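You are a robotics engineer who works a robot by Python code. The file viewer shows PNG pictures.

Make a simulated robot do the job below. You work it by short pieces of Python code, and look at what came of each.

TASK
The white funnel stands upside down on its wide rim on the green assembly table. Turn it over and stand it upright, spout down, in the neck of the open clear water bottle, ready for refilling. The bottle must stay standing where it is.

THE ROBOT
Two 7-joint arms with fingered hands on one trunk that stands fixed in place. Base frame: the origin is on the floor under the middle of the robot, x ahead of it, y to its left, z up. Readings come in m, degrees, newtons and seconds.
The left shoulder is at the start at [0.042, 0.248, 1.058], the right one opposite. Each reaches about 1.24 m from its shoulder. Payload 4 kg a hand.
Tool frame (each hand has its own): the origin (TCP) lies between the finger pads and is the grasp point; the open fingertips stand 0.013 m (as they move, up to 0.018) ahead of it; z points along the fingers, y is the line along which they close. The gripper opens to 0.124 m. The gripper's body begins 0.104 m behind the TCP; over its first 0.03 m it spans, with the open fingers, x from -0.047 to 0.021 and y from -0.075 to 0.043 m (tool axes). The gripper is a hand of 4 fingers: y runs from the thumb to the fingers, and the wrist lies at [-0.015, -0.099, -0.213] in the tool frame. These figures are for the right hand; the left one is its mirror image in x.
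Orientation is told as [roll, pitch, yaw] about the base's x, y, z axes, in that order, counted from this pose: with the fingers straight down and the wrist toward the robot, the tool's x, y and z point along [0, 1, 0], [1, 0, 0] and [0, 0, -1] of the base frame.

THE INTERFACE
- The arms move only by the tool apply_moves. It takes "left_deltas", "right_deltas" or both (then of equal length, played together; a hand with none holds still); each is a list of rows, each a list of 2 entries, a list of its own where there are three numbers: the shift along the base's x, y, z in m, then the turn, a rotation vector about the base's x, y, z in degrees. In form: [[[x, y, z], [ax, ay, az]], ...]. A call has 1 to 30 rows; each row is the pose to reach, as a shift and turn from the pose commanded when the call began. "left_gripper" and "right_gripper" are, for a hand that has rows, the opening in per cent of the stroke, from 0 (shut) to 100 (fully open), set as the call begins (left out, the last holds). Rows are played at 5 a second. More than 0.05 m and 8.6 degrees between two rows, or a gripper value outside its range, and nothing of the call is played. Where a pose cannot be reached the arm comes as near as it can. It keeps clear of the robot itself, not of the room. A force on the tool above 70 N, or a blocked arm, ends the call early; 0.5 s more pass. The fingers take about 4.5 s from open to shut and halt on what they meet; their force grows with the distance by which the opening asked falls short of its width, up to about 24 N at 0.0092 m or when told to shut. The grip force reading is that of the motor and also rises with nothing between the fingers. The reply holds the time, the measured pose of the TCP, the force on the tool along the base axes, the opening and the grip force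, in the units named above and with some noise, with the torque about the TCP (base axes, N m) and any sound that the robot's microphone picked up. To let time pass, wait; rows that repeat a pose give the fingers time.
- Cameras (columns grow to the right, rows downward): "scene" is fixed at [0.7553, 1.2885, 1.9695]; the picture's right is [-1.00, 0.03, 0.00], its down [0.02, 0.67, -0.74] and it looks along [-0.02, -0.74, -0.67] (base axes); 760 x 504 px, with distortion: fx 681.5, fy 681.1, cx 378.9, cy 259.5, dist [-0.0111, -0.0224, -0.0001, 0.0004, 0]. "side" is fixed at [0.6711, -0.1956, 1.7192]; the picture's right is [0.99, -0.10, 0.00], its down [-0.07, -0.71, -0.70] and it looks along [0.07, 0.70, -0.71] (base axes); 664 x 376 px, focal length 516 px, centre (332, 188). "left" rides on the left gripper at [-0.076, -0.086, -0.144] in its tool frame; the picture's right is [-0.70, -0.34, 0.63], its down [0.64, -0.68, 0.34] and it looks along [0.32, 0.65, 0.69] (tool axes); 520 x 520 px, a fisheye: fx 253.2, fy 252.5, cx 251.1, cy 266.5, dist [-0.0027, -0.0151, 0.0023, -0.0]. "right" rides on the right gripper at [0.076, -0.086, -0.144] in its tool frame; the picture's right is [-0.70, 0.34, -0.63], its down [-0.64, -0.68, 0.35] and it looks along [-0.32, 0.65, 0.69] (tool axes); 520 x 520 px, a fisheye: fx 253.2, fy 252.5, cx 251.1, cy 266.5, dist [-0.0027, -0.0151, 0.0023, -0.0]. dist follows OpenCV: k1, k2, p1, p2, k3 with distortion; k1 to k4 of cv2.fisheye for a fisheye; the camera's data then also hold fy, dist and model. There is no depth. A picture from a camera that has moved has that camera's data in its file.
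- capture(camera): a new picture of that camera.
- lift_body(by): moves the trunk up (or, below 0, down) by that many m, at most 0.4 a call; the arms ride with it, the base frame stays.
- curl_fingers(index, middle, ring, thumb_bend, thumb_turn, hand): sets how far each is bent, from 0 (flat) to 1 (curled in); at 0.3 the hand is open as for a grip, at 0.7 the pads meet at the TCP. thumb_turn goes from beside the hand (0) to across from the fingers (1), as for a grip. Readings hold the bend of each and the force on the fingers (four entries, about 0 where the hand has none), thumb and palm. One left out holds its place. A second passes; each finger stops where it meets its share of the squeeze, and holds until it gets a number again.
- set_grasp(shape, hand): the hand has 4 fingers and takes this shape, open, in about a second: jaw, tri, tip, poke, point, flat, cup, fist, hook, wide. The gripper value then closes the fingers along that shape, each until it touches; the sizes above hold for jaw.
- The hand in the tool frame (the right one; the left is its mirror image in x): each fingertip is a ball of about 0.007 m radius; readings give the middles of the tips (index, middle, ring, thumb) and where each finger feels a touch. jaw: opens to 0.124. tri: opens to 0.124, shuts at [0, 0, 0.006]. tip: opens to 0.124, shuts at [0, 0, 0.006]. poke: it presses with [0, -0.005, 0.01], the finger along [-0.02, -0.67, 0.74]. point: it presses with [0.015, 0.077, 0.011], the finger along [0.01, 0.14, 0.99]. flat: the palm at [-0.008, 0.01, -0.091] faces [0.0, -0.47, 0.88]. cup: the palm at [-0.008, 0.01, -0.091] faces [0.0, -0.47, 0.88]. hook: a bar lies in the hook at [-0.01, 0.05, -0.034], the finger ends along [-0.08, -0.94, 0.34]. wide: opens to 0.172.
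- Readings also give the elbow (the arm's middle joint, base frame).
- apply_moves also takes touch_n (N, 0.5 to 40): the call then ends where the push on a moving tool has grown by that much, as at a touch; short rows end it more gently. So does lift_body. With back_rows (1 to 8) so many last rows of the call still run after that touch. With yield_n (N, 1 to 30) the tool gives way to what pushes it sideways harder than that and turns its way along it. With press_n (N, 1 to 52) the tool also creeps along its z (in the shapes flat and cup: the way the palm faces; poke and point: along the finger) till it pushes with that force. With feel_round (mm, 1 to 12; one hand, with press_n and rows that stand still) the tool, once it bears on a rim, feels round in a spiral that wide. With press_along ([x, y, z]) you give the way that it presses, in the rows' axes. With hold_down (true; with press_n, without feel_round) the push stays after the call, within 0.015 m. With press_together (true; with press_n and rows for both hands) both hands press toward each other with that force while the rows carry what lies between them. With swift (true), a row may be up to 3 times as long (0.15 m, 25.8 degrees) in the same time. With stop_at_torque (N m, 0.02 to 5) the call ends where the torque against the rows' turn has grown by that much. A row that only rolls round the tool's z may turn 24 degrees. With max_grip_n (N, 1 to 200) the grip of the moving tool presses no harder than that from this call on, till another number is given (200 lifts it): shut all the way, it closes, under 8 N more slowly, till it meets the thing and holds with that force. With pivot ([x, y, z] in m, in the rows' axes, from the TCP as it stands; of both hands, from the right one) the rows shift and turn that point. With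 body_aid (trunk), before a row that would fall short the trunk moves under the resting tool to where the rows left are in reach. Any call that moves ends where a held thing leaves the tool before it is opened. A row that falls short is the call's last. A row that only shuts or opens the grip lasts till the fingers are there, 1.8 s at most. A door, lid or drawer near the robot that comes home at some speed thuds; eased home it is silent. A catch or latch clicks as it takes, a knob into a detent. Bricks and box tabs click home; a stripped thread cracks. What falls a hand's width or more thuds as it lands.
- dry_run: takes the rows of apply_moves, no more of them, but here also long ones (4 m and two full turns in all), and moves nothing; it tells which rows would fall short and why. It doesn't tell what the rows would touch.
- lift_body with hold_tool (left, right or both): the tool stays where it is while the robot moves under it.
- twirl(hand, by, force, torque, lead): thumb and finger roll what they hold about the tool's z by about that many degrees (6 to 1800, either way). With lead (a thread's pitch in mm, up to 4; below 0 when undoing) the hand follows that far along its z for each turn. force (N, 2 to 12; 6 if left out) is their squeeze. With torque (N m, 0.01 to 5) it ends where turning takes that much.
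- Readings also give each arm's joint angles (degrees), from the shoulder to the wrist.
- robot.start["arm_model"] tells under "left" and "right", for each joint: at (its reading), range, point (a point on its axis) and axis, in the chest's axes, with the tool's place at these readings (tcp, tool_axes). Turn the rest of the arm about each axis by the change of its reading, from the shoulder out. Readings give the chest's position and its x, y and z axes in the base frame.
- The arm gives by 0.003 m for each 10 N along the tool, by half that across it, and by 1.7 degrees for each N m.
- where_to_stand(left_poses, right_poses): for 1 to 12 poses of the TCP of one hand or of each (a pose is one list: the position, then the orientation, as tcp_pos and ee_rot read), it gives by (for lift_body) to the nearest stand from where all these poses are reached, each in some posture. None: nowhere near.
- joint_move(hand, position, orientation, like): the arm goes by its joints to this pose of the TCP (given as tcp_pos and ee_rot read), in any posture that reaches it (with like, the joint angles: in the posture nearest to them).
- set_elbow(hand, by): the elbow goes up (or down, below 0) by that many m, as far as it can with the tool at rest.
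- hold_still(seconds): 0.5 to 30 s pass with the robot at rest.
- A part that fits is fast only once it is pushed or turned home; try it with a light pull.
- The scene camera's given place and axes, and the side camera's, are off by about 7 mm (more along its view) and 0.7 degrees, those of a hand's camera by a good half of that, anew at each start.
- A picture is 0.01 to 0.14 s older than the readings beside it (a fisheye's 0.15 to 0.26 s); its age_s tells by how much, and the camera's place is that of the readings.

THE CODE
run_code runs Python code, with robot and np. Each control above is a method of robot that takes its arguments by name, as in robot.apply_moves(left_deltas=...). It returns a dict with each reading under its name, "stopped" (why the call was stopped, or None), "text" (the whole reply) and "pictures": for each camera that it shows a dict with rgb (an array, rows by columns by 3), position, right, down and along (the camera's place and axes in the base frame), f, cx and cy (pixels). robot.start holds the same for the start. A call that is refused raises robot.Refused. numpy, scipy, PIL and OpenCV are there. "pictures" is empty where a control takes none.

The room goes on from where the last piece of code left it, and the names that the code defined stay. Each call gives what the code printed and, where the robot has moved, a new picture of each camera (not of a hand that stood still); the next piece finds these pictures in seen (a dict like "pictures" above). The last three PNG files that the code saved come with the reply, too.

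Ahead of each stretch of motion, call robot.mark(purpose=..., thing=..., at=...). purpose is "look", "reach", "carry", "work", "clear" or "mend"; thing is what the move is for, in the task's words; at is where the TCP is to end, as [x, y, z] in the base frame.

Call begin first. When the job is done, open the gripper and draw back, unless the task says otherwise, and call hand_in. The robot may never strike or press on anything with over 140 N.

Request:
begin()

```text
The code runs in /workdir/runs/start0.
t: 0.0
left_tcp_pos: [0.4797, 0.5821, 1.2715]
left_ee_rot: [-0.1, 0.0, 0.0]
left_contact_force: [0.3, 0.8, 0.1]
left_wrist_torque: [-0.01, -0.01, 0.04]
left_gripper_width: 0.1238
left_grasp_force: 0.1
left_shape: jaw
left_bend: [0.3, 0.3, 0.3, 0.3, 0.98]
left_finger forces: [0.0, 0.0, 0.1, 0.1, 0.0, 0.1]
left_fingertips: [[-0.0073, 0.0691, 0.0052], [0.0085, 0.0689, 0.0042], [0.0255, 0.0698, -0.0003], [0.0003, -0.0689, 0.001]]
left_joint angles: [37.0, 111.4, 9.7, 108.5, 109.9, -83.3, 20.8]
left_elbow: [-0.0167, 0.7336, 1.2462]
right_tcp_pos: [0.6311, 0.0407, 1.2721]
right_ee_rot: [-0.1, 0.2, -0.1]
right_contact_force: [-0.7, -0.2, 1.6]
right_wrist_torque: [-0.01, -0.01, -0.03]
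right_gripper_width: 0.1238
right_grasp_force: 0.0
right_shape: jaw
right_bend: [0.3, 0.3, 0.3, 0.3, 0.98]
right_finger forces: [0.0, 0.0, 0.0, 0.1, 0.0, 0.0]
right_fingertips: [[0.0089, 0.069, 0.004], [-0.0093, 0.0685, 0.0051], [-0.0261, 0.0699, 0.0005], [0.0, -0.0688, 0.0012]]
right_joint angles: [132.1, 24.1, -79.2, 99.5, -92.1, 99.5, -105.0]
right_elbow: [0.4475, -0.426, 1.3317]
trunk travel left (down, up): [-0.222, 0.256]
chest position: [0.0068, 0.0039, 1.0628]
chest axes: [[0.9871, -0.0005, -0.1604], [0.0, 1.0, -0.0033], [0.1604, 0.0033, 0.9871]]
at 0 s; pictures: scene, right, left, side
```

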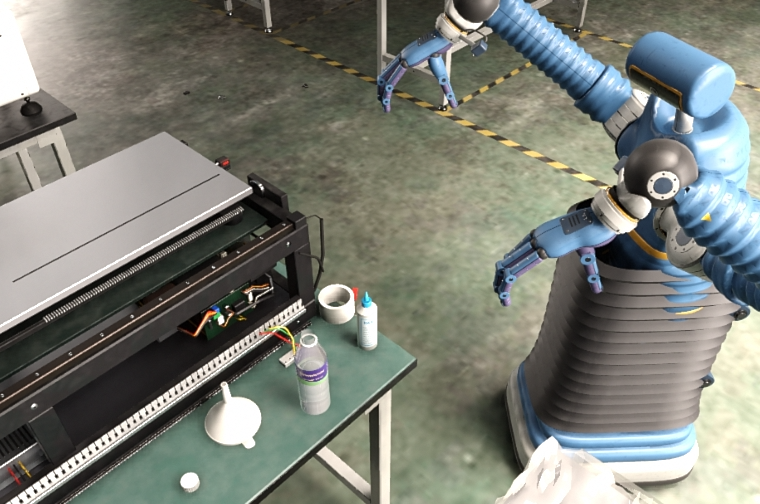

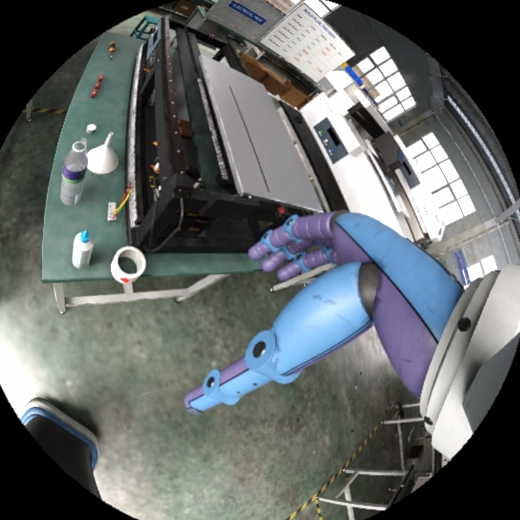

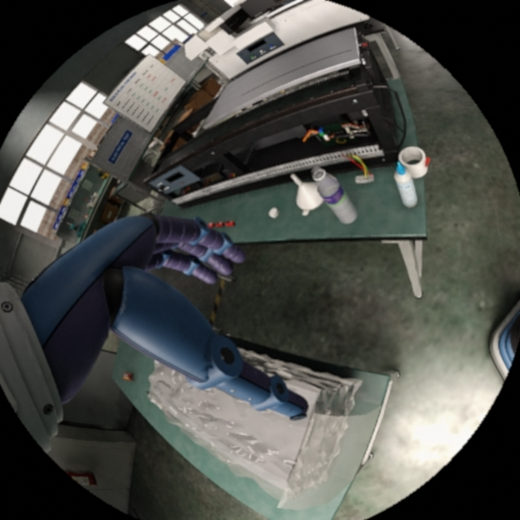

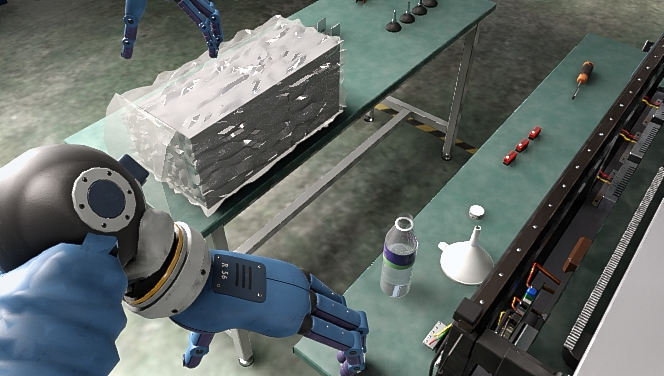

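```python
import cv2, json
from PIL import Image
S=robot.start
print(S.keys())
for k,v in S['pictures'].items():
    print(k,{a:(b if a!='rgb' else b.shape) for a,b in v.items()})
print(json.dumps(S['arm_model'],default=lambda x:np.array(x).tolist()))
def crop(p,box,s,name):
    im=Image.fromarray(np.asarray(p['rgb']).astype(np.uint8)).crop(box)
    im=im.resize((im.width*s,im.height*s),Image.BICUBIC); im.save(name)
P=S['pictures']
crop(P['scene'],(170,270,420,504),4,'a.png')
crop(P['side'],(350,180,530,330),6,'b.png')
crop(P['left'],(260,130,440,250),6,'c.png')
```

```text
dict_keys(['stopped', 'text', 't', 'left_tcp_pos', 'left_ee_rot', 'left_contact_force', 'left_wrist_torque', 'left_gripper_width', 'left_grasp_force', 'left_shape', 'left_bend', 'left_finger forces', 'left_fingertips', 'left_joint angles', 'left_elbow', 'right_tcp_pos', 'right_ee_rot', 'right_contact_force', 'right_wrist_torque', 'right_gripper_width', 'right_grasp_force', 'right_shape', 'right_bend', 'right_finger forces', 'right_fingertips', 'right_joint angles', 'right_elbow', 'trunk travel left (down, up)', 'chest position', 'chest axes', 'pictures', 'arm_model'])
scene {'position': array([0.7553, 1.2885, 1.9695]), 'right': array([-0.9995,  0.0321,  0.    ]), 'down': array([ 0.0216,  0.672 , -0.7402]), 'along': array([-0.0238, -0.7398, -0.6724]), 'f': 681.5, 'cx': 378.9, 'cy': 259.5, 'fy': 681.1, 'dist': array([-0.0111, -0.0224, -0.0001,  0.0004,  0.    ]), 'model': 'radial', 'age_s': 0.042, 'rgb': (504, 760, 3)}
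right {'position': array([0.5465, 0.1141, 1.4151]), 'right': array([ 0.3377, -0.6951,  0.6348]), 'down': array([-0.6828, -0.6451, -0.3431]), 'along': array([ 0.648 , -0.3175, -0.6923]), 'f': 253.2, 'cx': 251.1, 'cy': 266.5, 'fy': 252.5, 'dist': array([-0.0027, -0.0151,  0.0023, -0.    ]), 'model': 'fisheye', 'age_s': 0.172, 'rgb': (520, 520, 3)}
left {'position': array([0.3929, 0.505 , 1.4158]), 'right': array([-0.3353, -0.6977, -0.6331]), 'down': array([-0.6833,  0.6428, -0.3464]), 'along': array([ 0.6486,  0.3164, -0.6923]), 'f': 253.2, 'cx': 251.1, 'cy': 266.5, 'fy': 252.5, 'dist': array([-0.0027, -0.0151,  0.0023, -0.    ]), 'model': 'fisheye', 'age_s': 0.186, 'rgb': (520, 520, 3)}
side {'position': array([ 0.6711, -0.1956,  1.7192]), 'right': array([ 0.995 , -0.1003,  0.    ]), 'down': array([-0.0713, -0.707 , -0.7036]), 'along': array([ 0.0706,  0.7   , -0.7106]), 'f': 516.5, 'cx': 332.0, 'cy': 188.0, 'age_s': 0.029, 'rgb': (376, 664, 3)}
{"left": {"at": [36.99, 111.36, 9.66, 108.51, 109.89, -83.31, 20.83], "range": [[-66.0, 170.0], [-23.0, 147.0], [-147.0, 147.0], [2.0, 144.0], [-164.0, 164.0], [-115.0, 115.0], [-172.0, 172.0]], "point": [[0.0358, 0.1593, 0.0021], [0.0357, 0.2446, 0.0023], [0.0013, 0.3897, 0.0481], [-0.0538, 0.726, 0.1811], [0.058, 0.7029, 0.2903], [0.2947, 0.587, 0.4828], [0.3345, 0.5873, 0.4449]], "axis": [[0.0005, -1.0, -0.0033], [0.7965, -0.0015, 0.6046], [0.2207, -0.9302, -0.2932], [0.6885, 0.3615, -0.6287], [-0.7252, 0.3552, -0.5899], [-0.2437, -0.9336, -0.2625], [-0.7241, -0.0049, 0.6897]], "slides": [false, false, false, false, false, false, false], "tcp": [0.4272, 0.5733, 0.2885], "tool_axes": [[-0.0016, 1.0, 0.0053], [0.9866, 0.0007, 0.1633], [0.1633, 0.0055, -0.9866]]}, "right": {"at": [132.12, 24.13, -79.23, 99.52, -92.15, 99.49, -105.02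], "range": [[-66.0, 170.0], [-23.0, 147.0], [-147.0, 147.0], [2.0, 144.0], [-164.0, 164.0], [-115.0, 115.0], [-172.0, 172.0]], "point": [[0.036, -0.1662, 0.001], [0.036, -0.2516, 0.0007], [0.1413, -0.3156, 0.0964], [0.3932, -0.4323, 0.3347], [0.4272, -0.2956, 0.406], [0.4457, 0.0148, 0.5054], [0.4855, 0.015, 0.4674]], "axis": [[0.0005, -1.0, -0.0033], [0.6734, 0.0028, -0.7392], [0.6749, -0.4105, 0.6133], [-0.7179, -0.173, 0.6743], [0.0567, 0.9509, 0.3044], [-0.6664, 0.263, -0.6976], [0.7239, 0.0042, -0.6899]], "slides": [false, false, false, false, false, false, false], "tcp": [0.5782, 0.0309, 0.3112], "tool_axes": [[-0.0003, 1.0, 0.0058], [0.9866, -0.0007, 0.1629], [0.1629, 0.0058, -0.9866]]}}
at 0 s; pictures: a.png, b.png, c.png
```

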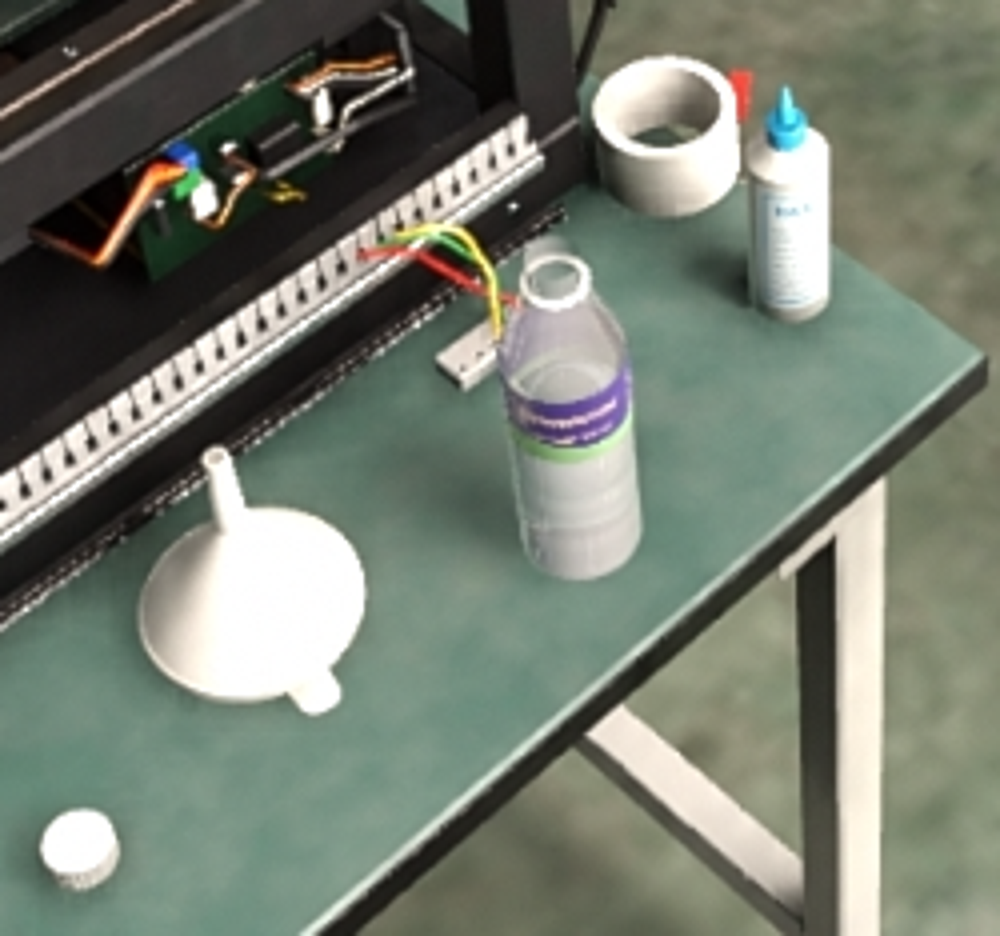

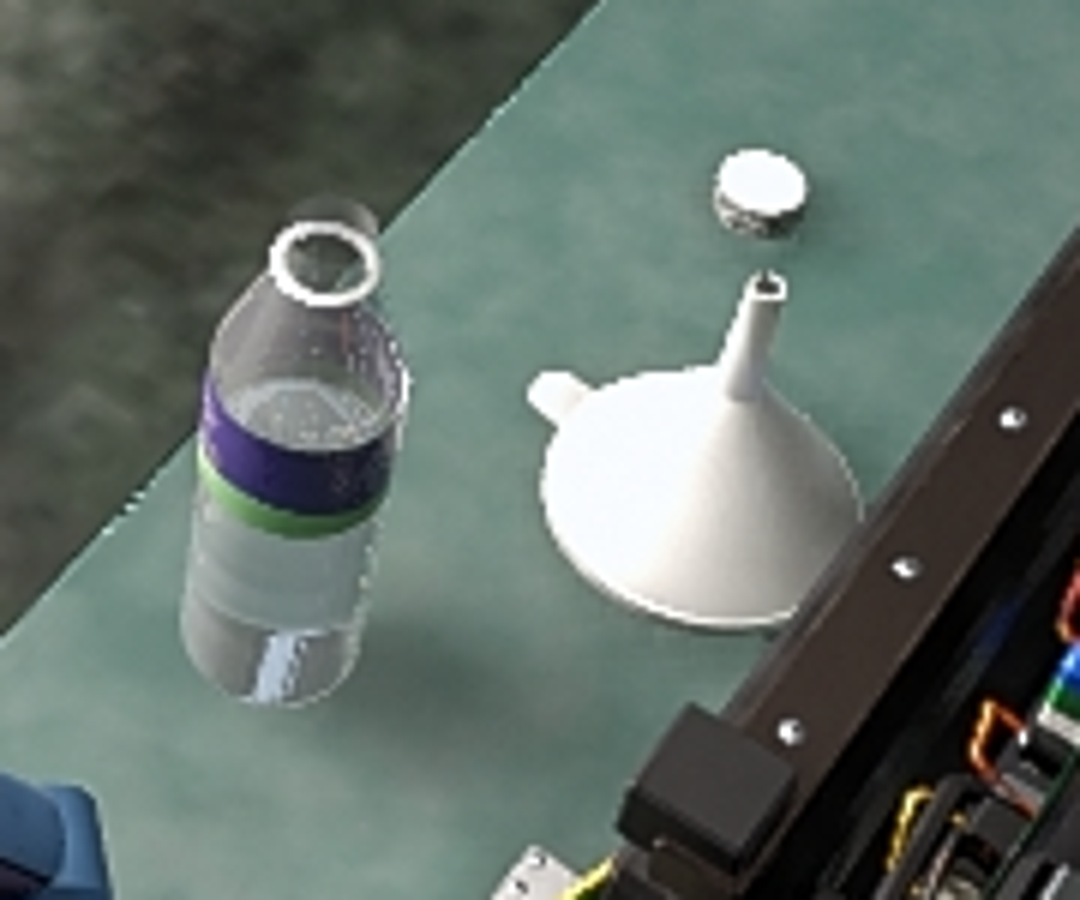

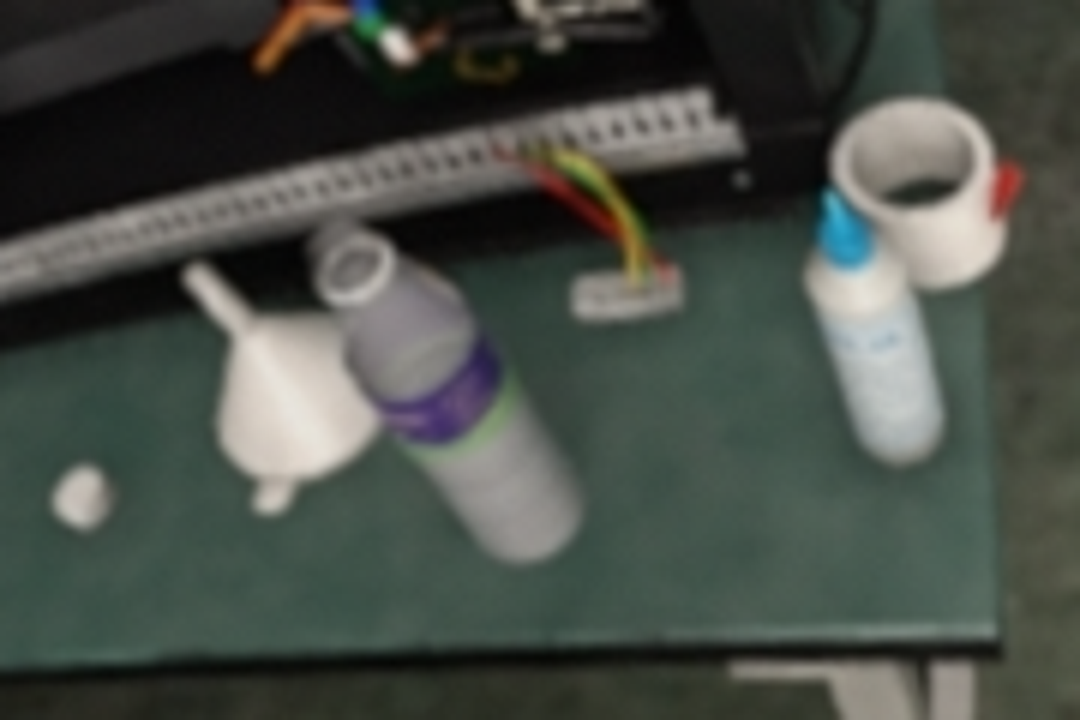

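```python
from scipy.spatial.transform import Rotation as Rot
from scipy.optimize import least_squares
np.set_printoptions(precision=4,suppress=True,linewidth=160)
def camR(p): 
    M=np.array([p['right'],p['down'],p['along']],float)
    u,s,vt=np.linalg.svd(M); return u@vt
def proj(p,X):
    X=np.atleast_2d(np.array(X,float)); c=(X-np.array(p['position']))@camR(p).T
    fx=p['f'];fy=p.get('fy',fx); d=p.get('dist',None); m=p.get('model',None)
    if m=='fisheye':
        r=np.hypot(c[:,0],c[:,1]); th=np.arctan2(r,c[:,2])
        td=th*(1+d[0]*th**2+d[1]*th**4+d[2]*th**6+d[3]*th**8)
        x=c[:,0]/np.maximum(r,1e-9)*td;y=c[:,1]/np.maximum(r,1e-9)*td
    else:
        x=c[:,0]/c[:,2];y=c[:,1]/c[:,2]
        if d is not None:
            r2=x*x+y*y;k=1+d[0]*r2+d[1]*r2**2+d[4]*r2**3
            x,y=x*k+2*d[2]*x*y+d[3]*(r2+2*x*x), y*k+d[2]*(r2+2*y*y)+2*d[3]*x*y
    return np.stack([fx*x+p['cx'],fy*y+p['cy']],1)
def ray(p,uv):
    fx=p['f'];fy=p.get('fy',fx); d=p.get('dist',None); m=p.get('model',None)
    x=(uv[0]-p['cx'])/fx;y=(uv[1]-p['cy'])/fy
    if m=='fisheye':
        td=np.hypot(x,y);th=td
        for i in range(30): th=td/(1+d[0]*th**2+d[1]*th**4+d[2]*th**6+d[3]*th**8)
        c=np.array([x/td*np.sin(th),y/td*np.sin(th),np.cos(th)])
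    else:
        if d is not None:
            K=np.array([[fx,0,p['cx']],[0,fy,p['cy']],[0,0,1]])
            x,y=cv2.undistortPoints(np.array([[uv]],float),K,np.array(d))[0,0]
        c=np.array([x,y,1.]);c/=np.linalg.norm(c)
    return np.array(p['position'],float),camR(p).T@c
def tri(obs):
    A=np.zeros((3,3));b=np.zeros(3)
    for p,uv in obs:
        o,d=ray(p,uv);M=np.eye(3)-np.outer(d,d);A+=M;b+=M@o
    X=np.linalg.solve(A,b)
    return X,[ (proj(p,X)[0]-np.array(uv)).round(1) for p,uv in obs]
def onz(p,uv,z):
    o,d=ray(p,uv);return o+d*(z-o[2])/d[2]
A=lambda u,v:(170+u/4-.5,270+v/4-.5)
B=lambda u,v:(350+u/6-.5,180+v/6-.5)
C=lambda u,v:(260+u/6-.5,130+v/6-.5)
pts={'tip':[A(216,457),B(766,287),C(195,270)],'ring':[A(556,281),B(325,264),C(355,267)],'cap':[A(80,842),B(762,183),C(80,490)],'tab':[A(318,694),B(555,393),C(270,500)]}
for k,v in pts.items():
    print(k,tri([(P['scene'],v[0]),(P['side'],v[1])]),tri([(P['scene'],v[0]),(P['side'],v[1]),(P['left'],v[2])]))
crop(P['right'],(30,100,180,300),5,'a.png')
crop(P['scene'],(0,120,460,504),2,'b.png')
crop(P['side'],(280,0,664,376),3,'c.png')
```

```text
tip (array([1.0345, 0.4631, 0.9039]), [array([-2.1, -0.6]), array([-2. ,  0.4])]) (array([1.0354, 0.4649, 0.9081]), [array([-3. , -1.2]), array([-1.5, -1.6]), array([1.6, 0.7])])
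ring (array([0.8656, 0.424 , 0.9814]), [array([-1.8, -0.3]), array([-1.9,  0.2])]) (array([0.8667, 0.4247, 0.9847]), [array([-2.6, -1.2]), array([-1.2, -1.3]), array([1.4, 1.1])])
cap (array([1.0973, 0.6044, 0.7952]), [array([-2.5, -0.7]), array([-2.1,  0.4])]) (array([1.0979, 0.6057, 0.7986]), [array([-3.3, -1. ]), array([-1.7, -0.9]), array([1.1, 0.4])])
tab (array([0.9942, 0.5186, 0.7815]), [array([-1.7, -0.3]), array([-1.5,  0.2])]) (array([0.9951, 0.5212, 0.7846]), [array([-2.4, -0.1]), array([-1.2, -1.5]), array([1.5, 0.1])])
at 0 s; pictures: a.png, b.png, c.png
```

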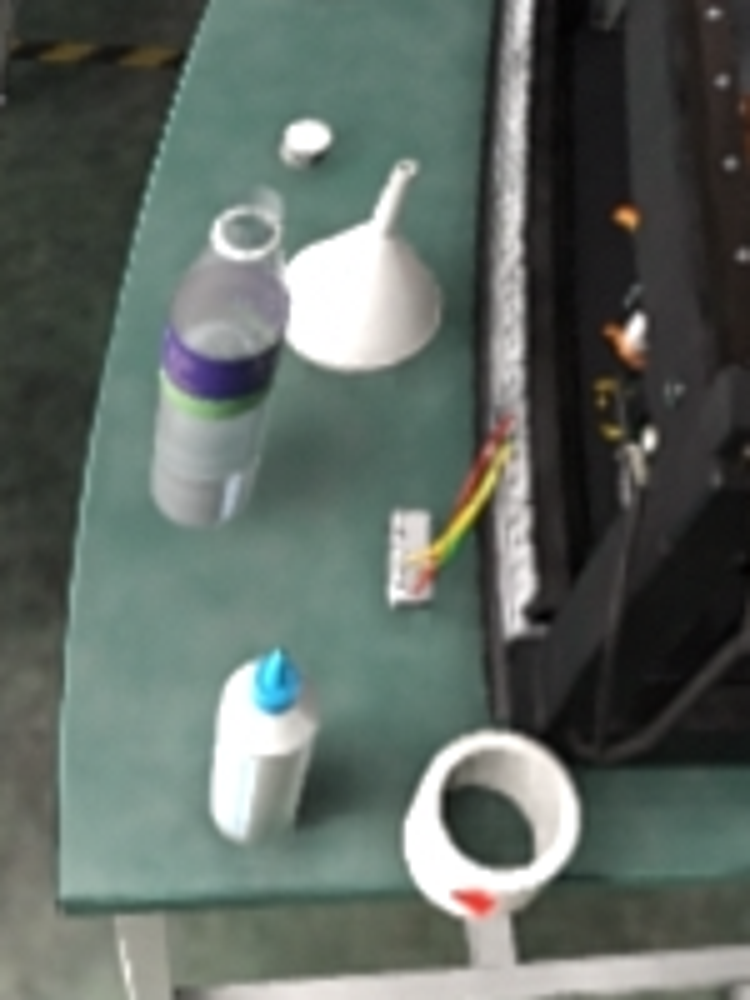

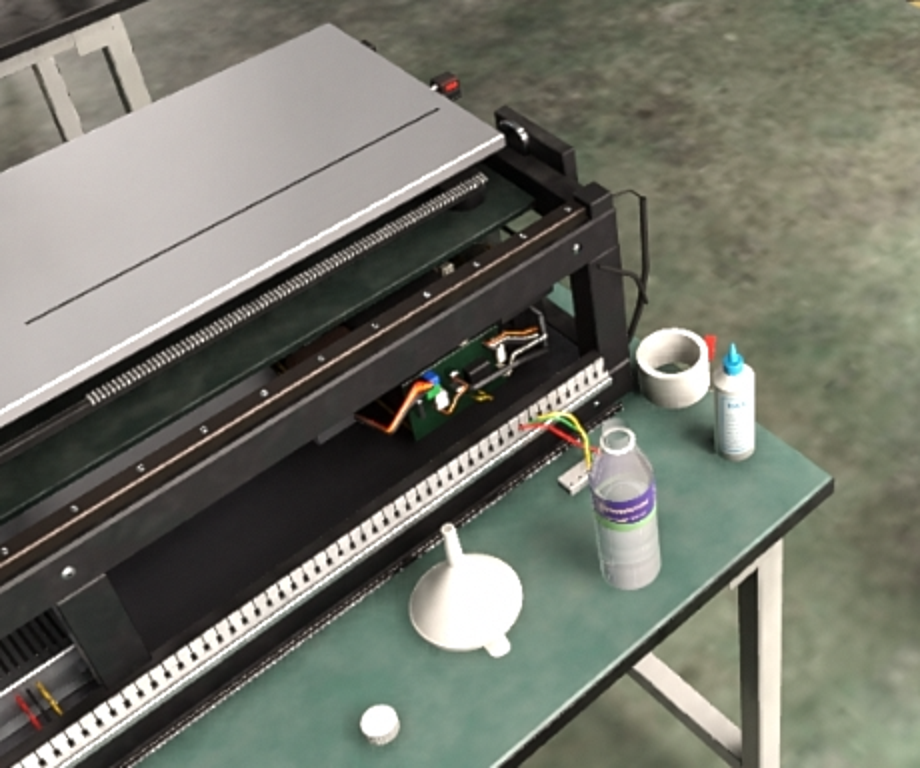

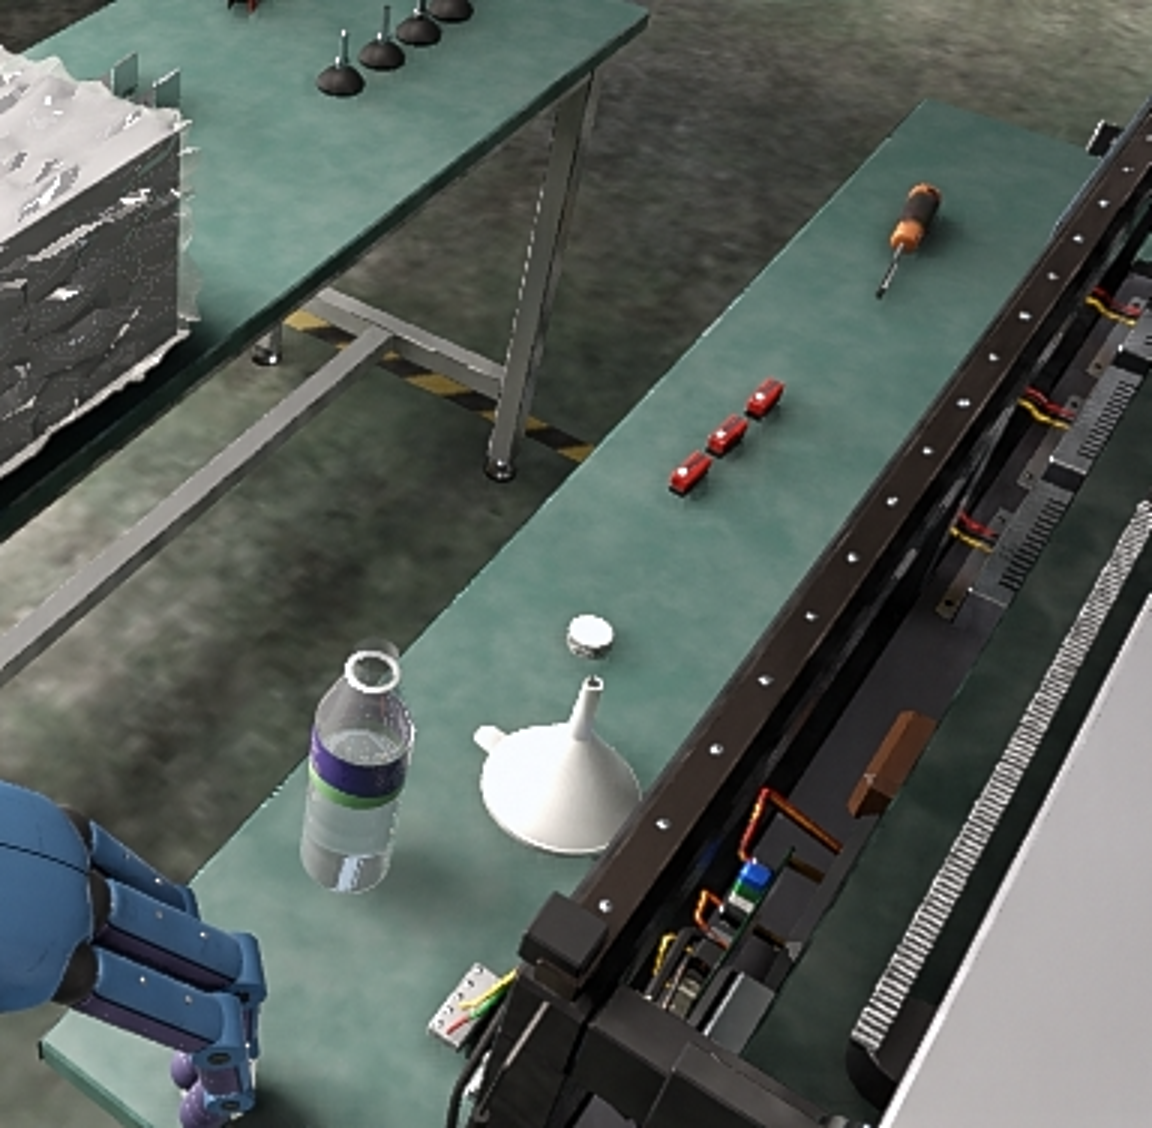

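```python
def avg(cam,n=6):
    ims=[];pp=[]
    for i in range(n):
        r=robot.capture(camera=cam);p=r['pictures'][cam];ims.append(np.asarray(p['rgb'],float));pp.append(p)
    q=dict(p);q['rgb']=np.mean(ims,0)
    for k in('position','right','down','along'): q[k]=np.mean([x[k] for x in pp],0)
    return q
P0={c:avg(c) for c in ('scene','side','left','right')}
crop(P0['side'],(430,215,505,295),12,'a.png')
crop(P0['side'],(375,205,430,305),10,'b.png')
crop(P0['scene'],(195,372,275,455),12,'c.png')
```

```text
at 0 s; pictures: a.png, b.png, c.png
```

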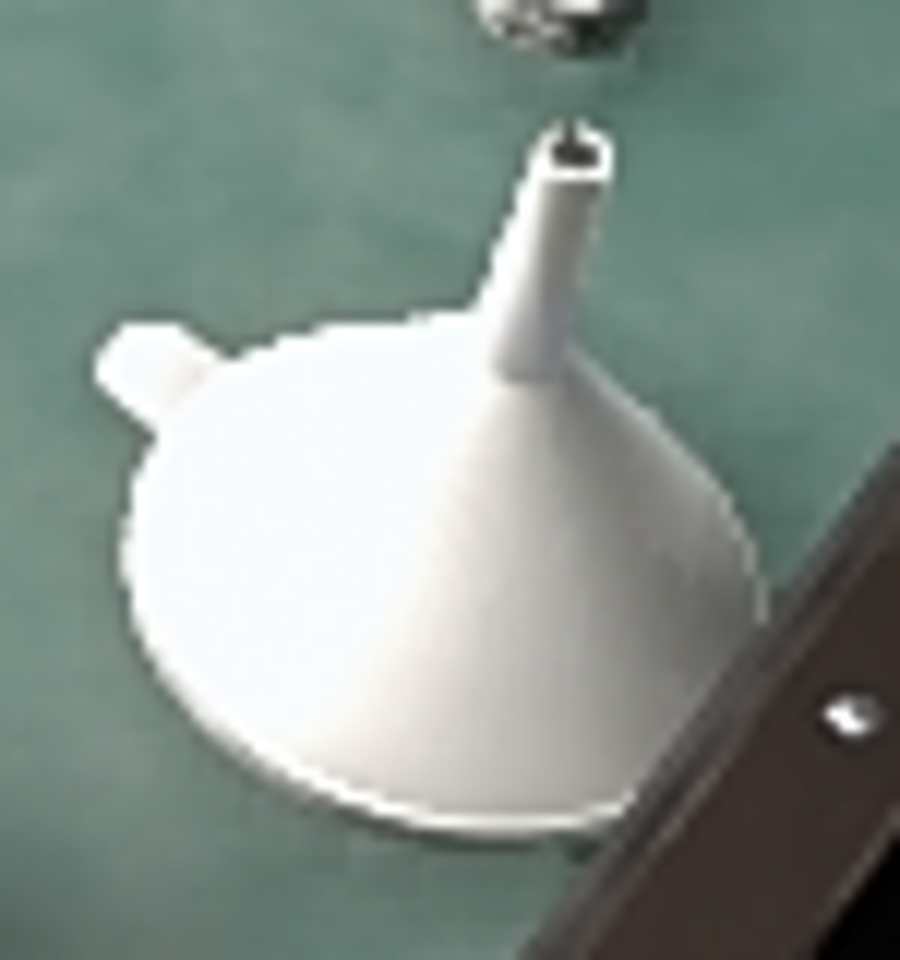

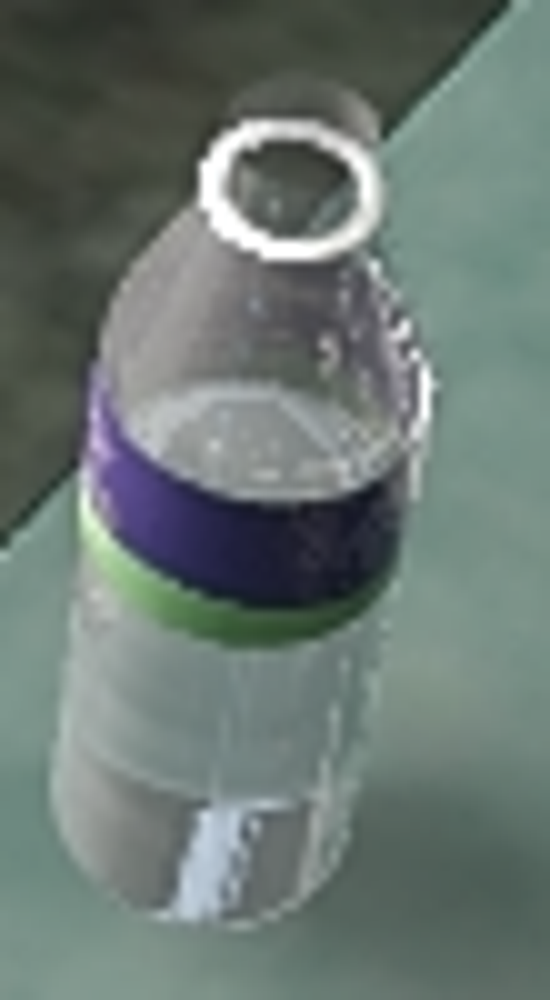

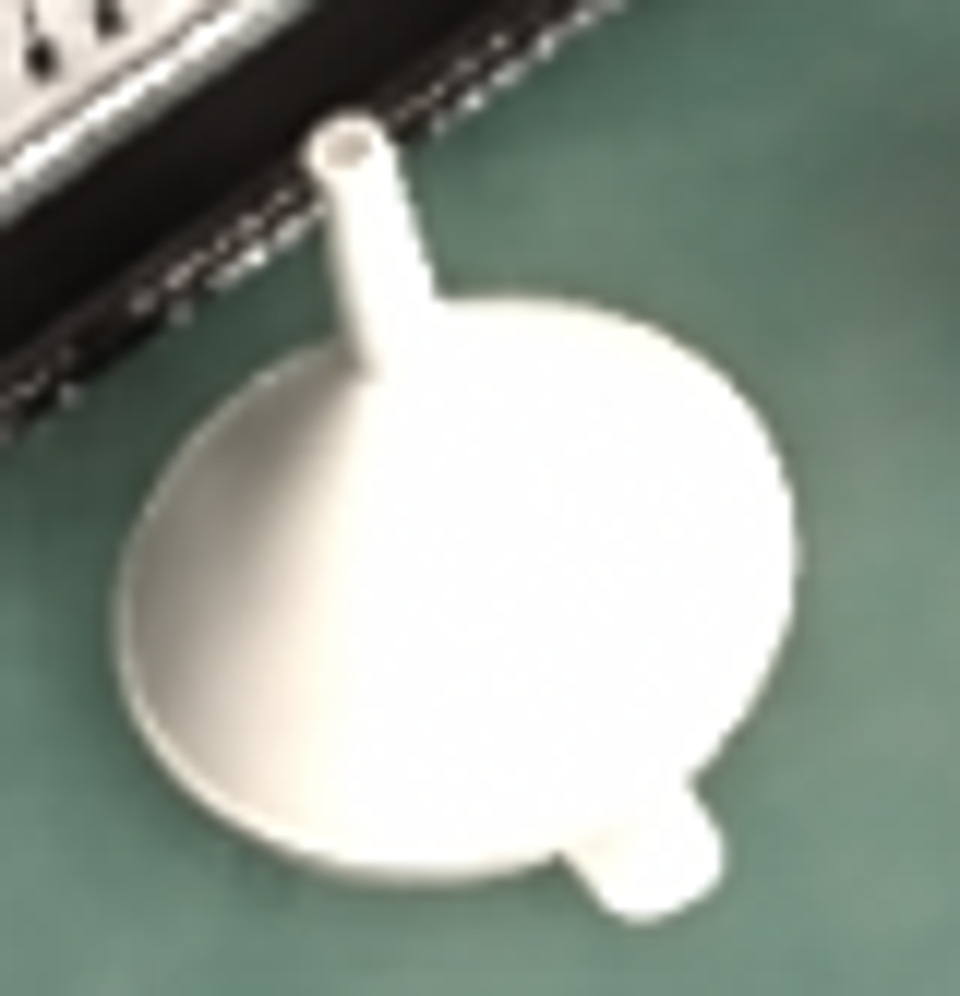

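```python
crop(P0['scene'],(480,130,720,320),5,'a.png')
crop(P0['scene'],(365,0,515,125),7,'b.png')
im1=Image.fromarray(P0['side']['rgb'].astype(np.uint8)).crop((100,0,240,70)).resize((980,490),Image.BICUBIC)
im2=Image.fromarray(P0['side']['rgb'].astype(np.uint8)).crop((175,276,375,376)).resize((1000,500),Image.BICUBIC)
im=Image.new('RGB',(1000,1000));im.paste(im1,(0,0));im.paste(im2,(0,500));im.save('c.png')
def toolR(e): return Rot.from_euler('xyz',e,degrees=True).as_matrix()@np.array([[0,1,0],[1,0,0],[0,0,-1.]]).T
def tips(r,h): return np.array(r[h+'_tcp_pos'])+np.array(r[h+'_fingertips'])@toolR(r[h+'_ee_rot']).T
for h in('left','right'):
    for c in('scene','side',h): print(h,c,proj(P0[c],tips(S,h)).round(1).tolist())
```

```text
left scene [[503.2, 284.1], [505.2, 291.2], [507.0, 297.4], [597.7, 283.6]]
left side [[211.5, 56.3], [211.8, 50.8], [212.6, 43.2], [126.0, 56.1]]
left left [[244.0, 255.5], [231.5, 266.6], [215.7, 276.0], [302.9, 408.4]]
right scene [[386.4, 105.5], [386.3, 101.5], [385.4, 95.4], [453.4, 100.8]]
right side [[336.5, 336.6], [338.0, 354.9], [341.5, 369.7], [188.9, 357.0]]
right right [[254.9, 252.1], [267.8, 266.3], [283.9, 275.3], [193.0, 408.3]]
at 0 s; pictures: a.png, b.png, c.png
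```

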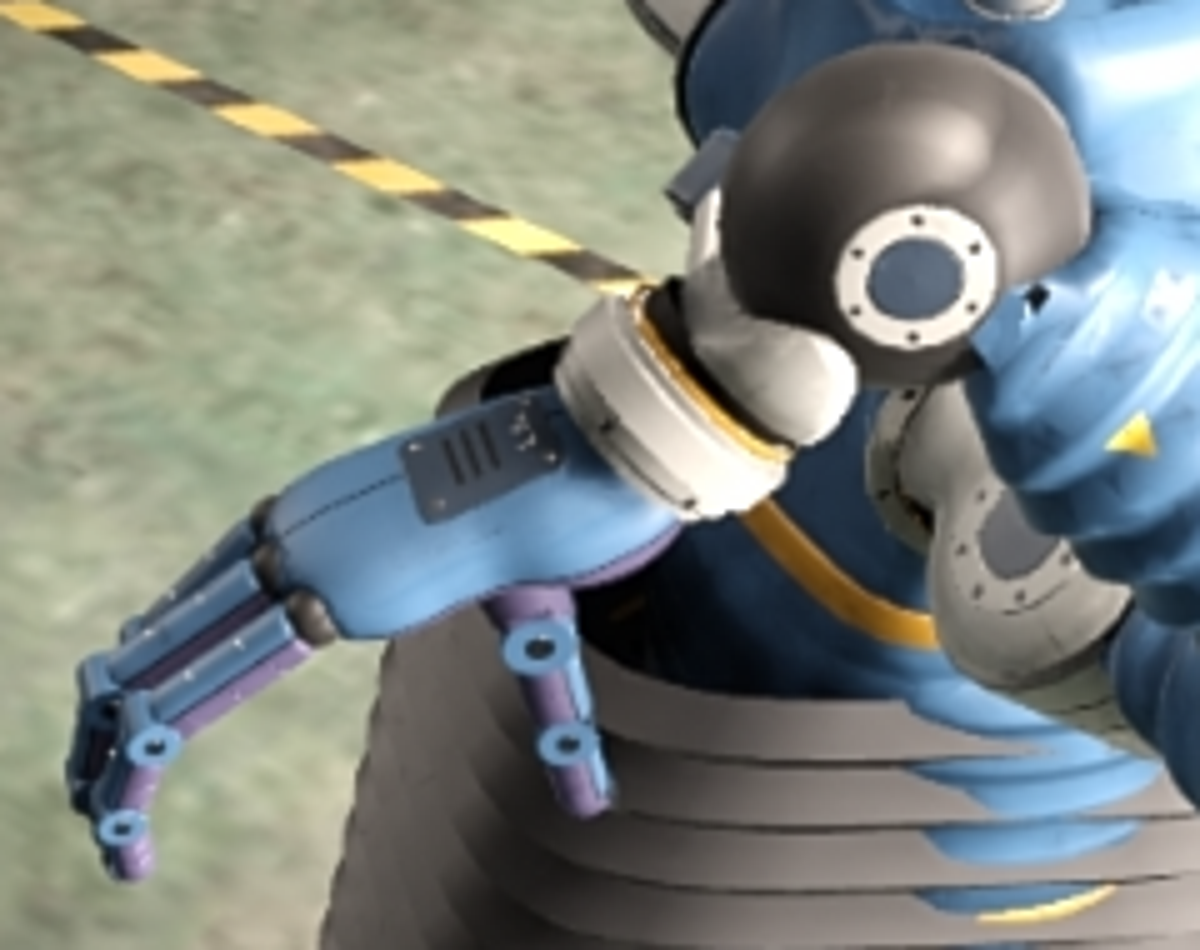

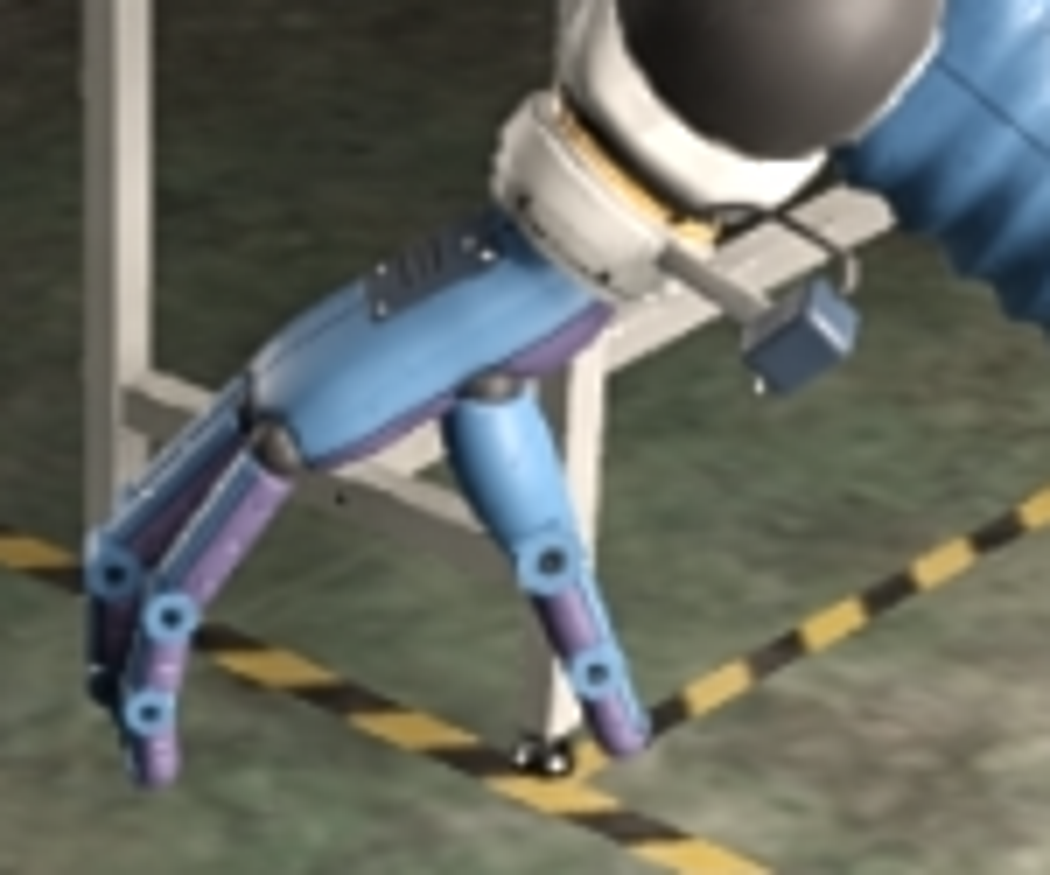

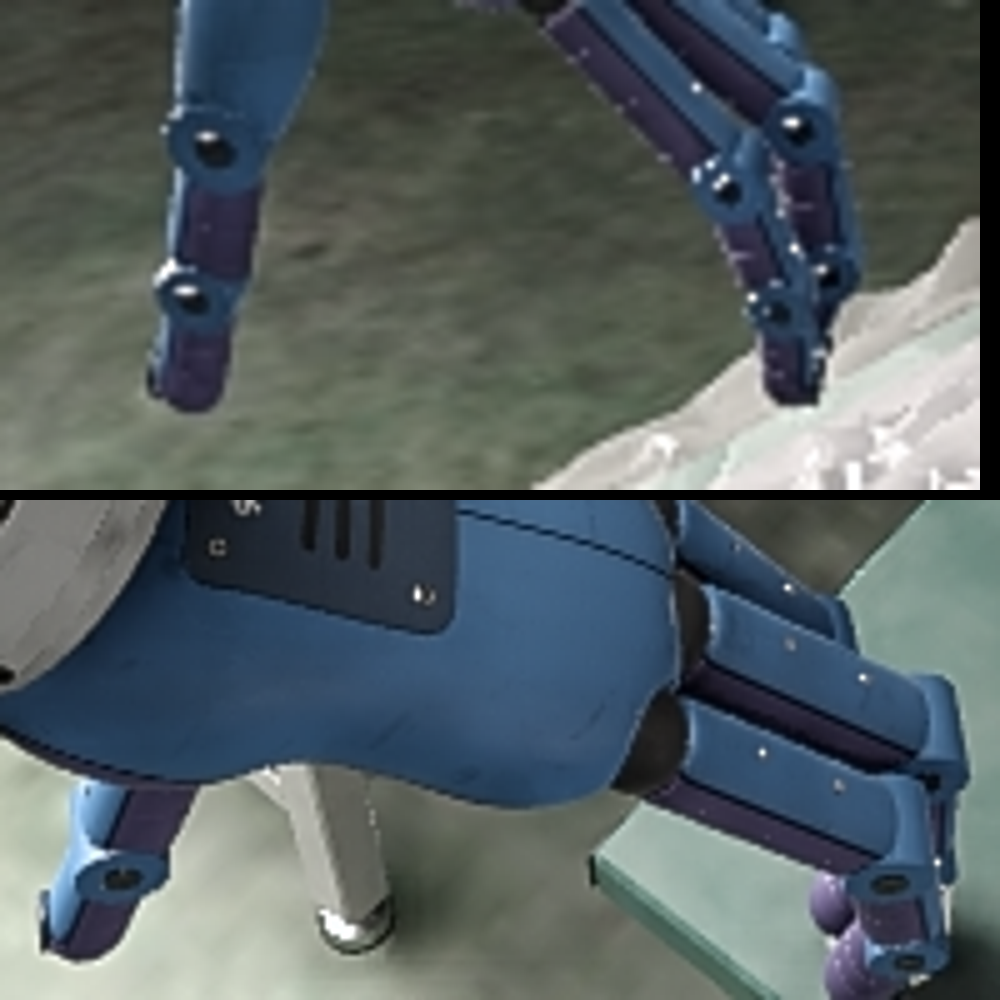

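```python
def cp(x0,y0,s): return lambda u,v:(x0+u/s-.5,y0+v/s-.5)
D=cp(30,100,5); sa=cp(480,130,5); sb=cp(365,0,7); s1=cp(100,0,7); s2=lambda u,v:cp(175,276,5)(u,v-500)
fa=cp(430,215,12); fb=cp(375,205,10); fc=cp(195,372,12)
TL=tips(S,'left');TR=tips(S,'right')
known=[('scene',TL[3],sa(587,795)),('scene',TL[2],sa(131,862)),('scene',TR[0],sb(156,765)),('scene',TR[3],sb(625,735)),
('side',TL[3],s1(190,380)),('side',TL[0],s1(790,380)),('side',TR[3],s2(83,928)),('side',TR[1],s2(835,905)),('side',TR[2],s2(850,975)),
('right',TR[0],(255.5,252)),('right',TR[1],(268,265)),('right',TR[2],(283,274)),('right',TR[3],(194,404)),
('left',TL[0],(238,257)),('left',TL[1],(227,269)),('left',TL[2],(211,277)),('left',TL[3],(297,410))]
free={'tip':{'scene':fc(348,150),'side':fa(573,152),'left':C(195,270),'right':D(407,168)},
'ring':{'scene':A(556,281),'side':fb(290,189),'left':C(355,267),'right':D(247,233)},
'cap':{'scene':A(80,842),'side':B(762,183),'right':D(308,135)},
'tab':{'scene':A(318,694),'side':B(555,393),'left':C(270,500)},
'glue':{'scene':A(786,90),'left':C(830,190),'right':D(280,652)},
'corner':{'scene':A(985,357),'side':s2(592,860),'left':C(1000,635),'right':D(60,900)},
'tape':{'scene':A(665,103),'left':C(913,163),'right':D(493,820)}}
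cams=['scene','side','left','right']
def adj(p,d):
    q=dict(p);Rm=Rot.from_rotvec(d[3:]).as_matrix();q['position']=np.array(p['position'])+d[:3]
    for k in('right','down','along'): q[k]=Rm@np.array(p[k])
    return q
names=list(free)
X0=np.array([tri([(P0[c],uv) for c,uv in free[n].items()])[0] for n in names])
def res(x):
    Q={c:adj(P0[c],x[6*i:6*i+6]) for i,c in enumerate(cams)};r=[]
    for i,c in enumerate(cams):
        k=1 if i<2 else .6
        r+=list(x[6*i:6*i+3]/(.005*k))+list(x[6*i+3:6*i+6]/np.radians(.45*k))
    for c,X,uv in known: r+=list((proj(Q[c],X)[0]-uv)/(1.0 if c in cams[:2] else 2))
    for j,n in enumerate(names):
        for c,uv in free[n].items(): r+=list((proj(Q[c],x[24+3*j:27+3*j])[0]-uv)/.4)
    return np.array(r)
sol=least_squares(res,np.r_[np.zeros(24),X0.ravel()])
print(sol.cost, np.abs(sol.fun).max())
CAL={c:sol.x[6*i:6*i+6] for i,c in enumerate(cams)}
Q={c:adj(P0[c],CAL[c]) for c in cams}
for c in cams: print(c,CAL[c][:3],np.degrees(CAL[c][3:]))
PT={n:sol.x[24+3*j:27+3*j] for j,n in enumerate(names)};print(PT)
zt=PT['tab'][2]
def circ(pts):
    pts=np.array(pts)[:,:2];s=least_squares(lambda x:np.linalg.norm(pts-x[:2],axis=1)-x[2],[*pts.mean(0),.05]);return s.x,s.fun
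print(circ([onz(Q['scene'],fc(*u),zt) for u in[(115,620),(150,740),(260,840),(420,880),(540,855),(740,720),(797,560),(760,420),(640,320),(150,490)]]))
print(circ([onz(Q['side'],fa(*u),zt) for u in[(122,550),(150,660),(260,765),(480,830),(600,818),(765,600),(730,510),(150,445)]]))
ax=PT['tip'][:2]
for z in np.arange(.84,.91,.005):
    d=ax-Q['side']['position'][:2];d/=np.linalg.norm(d)
    u=proj(Q['side'],[[*ax,z],[*(ax-d*.008),z]]);print(round(z,3),((u+.5-[430,215])*12).round().tolist(),((proj(Q['scene'],[*ax,z])+.5-[195,372])*12).round())
for n in ('tip','ring'): print('mm/px',n,[(PT[n]-Q[c]['position'])@Q[c]['along']/Q[c]['f']*1000 for c in cams[:2]])
# beam screws
e=cp(0,120,2);g=cp(280,0,3)
for a,b in [((569,210),(605,905)),((524,236),(663,824)),((477,265),(716,749)),((427,295),(765,681)),((375,326),(810,617)),((321,359),(852,557))]:
    print(tri([(Q['scene'],e(*a)),(Q['side'],g(*b))]))
print('edge',onz(Q['scene'],e(492,766),zt),onz(Q['side'],g(925,100),zt))
print('machine foot',onz(Q['scene'],e(620,412),zt),onz(Q['scene'],e(150,765),zt))
print('table2',onz(Q['side'],(495,4),zt),onz(Q['side'],(215,225),zt),onz(Q['side'],(66,140),zt))
```

```text
30.9180238551407 2.1849452721552325
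scene [-0.0007 -0.0027  0.0073] [ 0.0309 -0.0006  0.0495]
side [-0.0019  0.0062 -0.0041] [-0.2099  0.0847  0.0285]
left [-0.0004 -0.0024 -0.0018] [-0.1092  0.4353 -0.4538]
right [-0.0044  0.001   0.0047] [0.093  0.0481 0.2862]
{'tip': array([1.0315, 0.4595, 0.9064]), 'ring': array([0.8627, 0.4192, 0.9845]), 'cap': array([1.0942, 0.6008, 0.7967]), 'tab': array([0.9913, 0.515 , 0.7836]), 'glue': array([0.7508, 0.2568, 0.9489]), 'corner': array([0.6413, 0.3014, 0.7764]), 'tape': array([0.8193, 0.1507, 0.8307])}
(array([1.0314, 0.4579, 0.0587]), array([-0.0001, -0.0011, -0.0008,  0.001 ,  0.0004,  0.0007, -0.0008, -0.0008,  0.0005,  0.001 ]))
(array([1.0322, 0.4628, 0.0582]), array([-0.0001,  0.0017,  0.0006, -0.0012, -0.0006,  0.0009,  0.0001, -0.0013]))
0.84 [[499.0, 395.0], [488.0, 428.0]] [[409. 392.]]
0.845 [[504.0, 378.0], [494.0, 410.0]] [[404. 374.]]
0.85 [[509.0, 360.0], [499.0, 393.0]] [[400. 356.]]
0.855 [[515.0, 342.0], [505.0, 375.0]] [[395. 338.]]
0.86 [[520.0, 324.0], [510.0, 358.0]] [[391. 320.]]
0.865 [[526.0, 307.0], [516.0, 340.0]] [[386. 302.]]
0.87 [[531.0, 288.0], [521.0, 322.0]] [[382. 284.]]
0.875 [[537.0, 270.0], [527.0, 303.0]] [[377. 265.]]
0.88 [[543.0, 252.0], [532.0, 285.0]] [[372. 247.]]
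0.885 [[548.0, 234.0], [538.0, 267.0]] [[368. 228.]]
0.89 [[554.0, 215.0], [544.0, 248.0]] [[363. 210.]]
0.895 [[560.0, 196.0], [550.0, 230.0]] [[358. 191.]]
0.9 [[566.0, 178.0], [555.0, 211.0]] [[354. 172.]]
0.905 [[571.0, 159.0], [561.0, 192.0]] [[349. 153.]]
0.91 [[577.0, 140.0], [567.0, 173.0]] [[344. 134.]]
mm/px tip [np.float64(1.943807686542945), np.float64(2.0417098957123425)]
mm/px ring [np.float64(1.9162065570809024), np.float64(1.8567510230517863)]
(array([0.9178, 0.1861, 1.0804]), [array([-0.4, -0.1]), array([-0.6,  0.1])])
(array([0.96  , 0.2276, 1.0813]), [array([-0.2, -0.1]), array([-0.4,  0.1])])
(array([1.0024, 0.2701, 1.081 ]), [array([-0.3, -0.1]), array([-0.4,  0.1])])
(array([1.0452, 0.3121, 1.0805]), [array([-0.1, -0. ]), array([-0.1,  0. ])])
(array([1.0875, 0.3543, 1.0809]), [array([0.1, 0. ]), array([ 0.1, -0. ])])
(array([1.1296, 0.3969, 1.0812]), [array([0., 0.]), array([ 0., -0.])])
edge [0.9845 0.6429 0.7836] [1.7496 1.4047 0.7836]
machine foot [0.884  0.1999 0.7836] [1.3066 0.6338 0.7836]
table2 [1.4902 1.6555 0.7836] [0.4723 0.6274 0.7836] [0.0412 0.9828 0.7836]
at 0 s; pictures: none, as the robot has not moved
```

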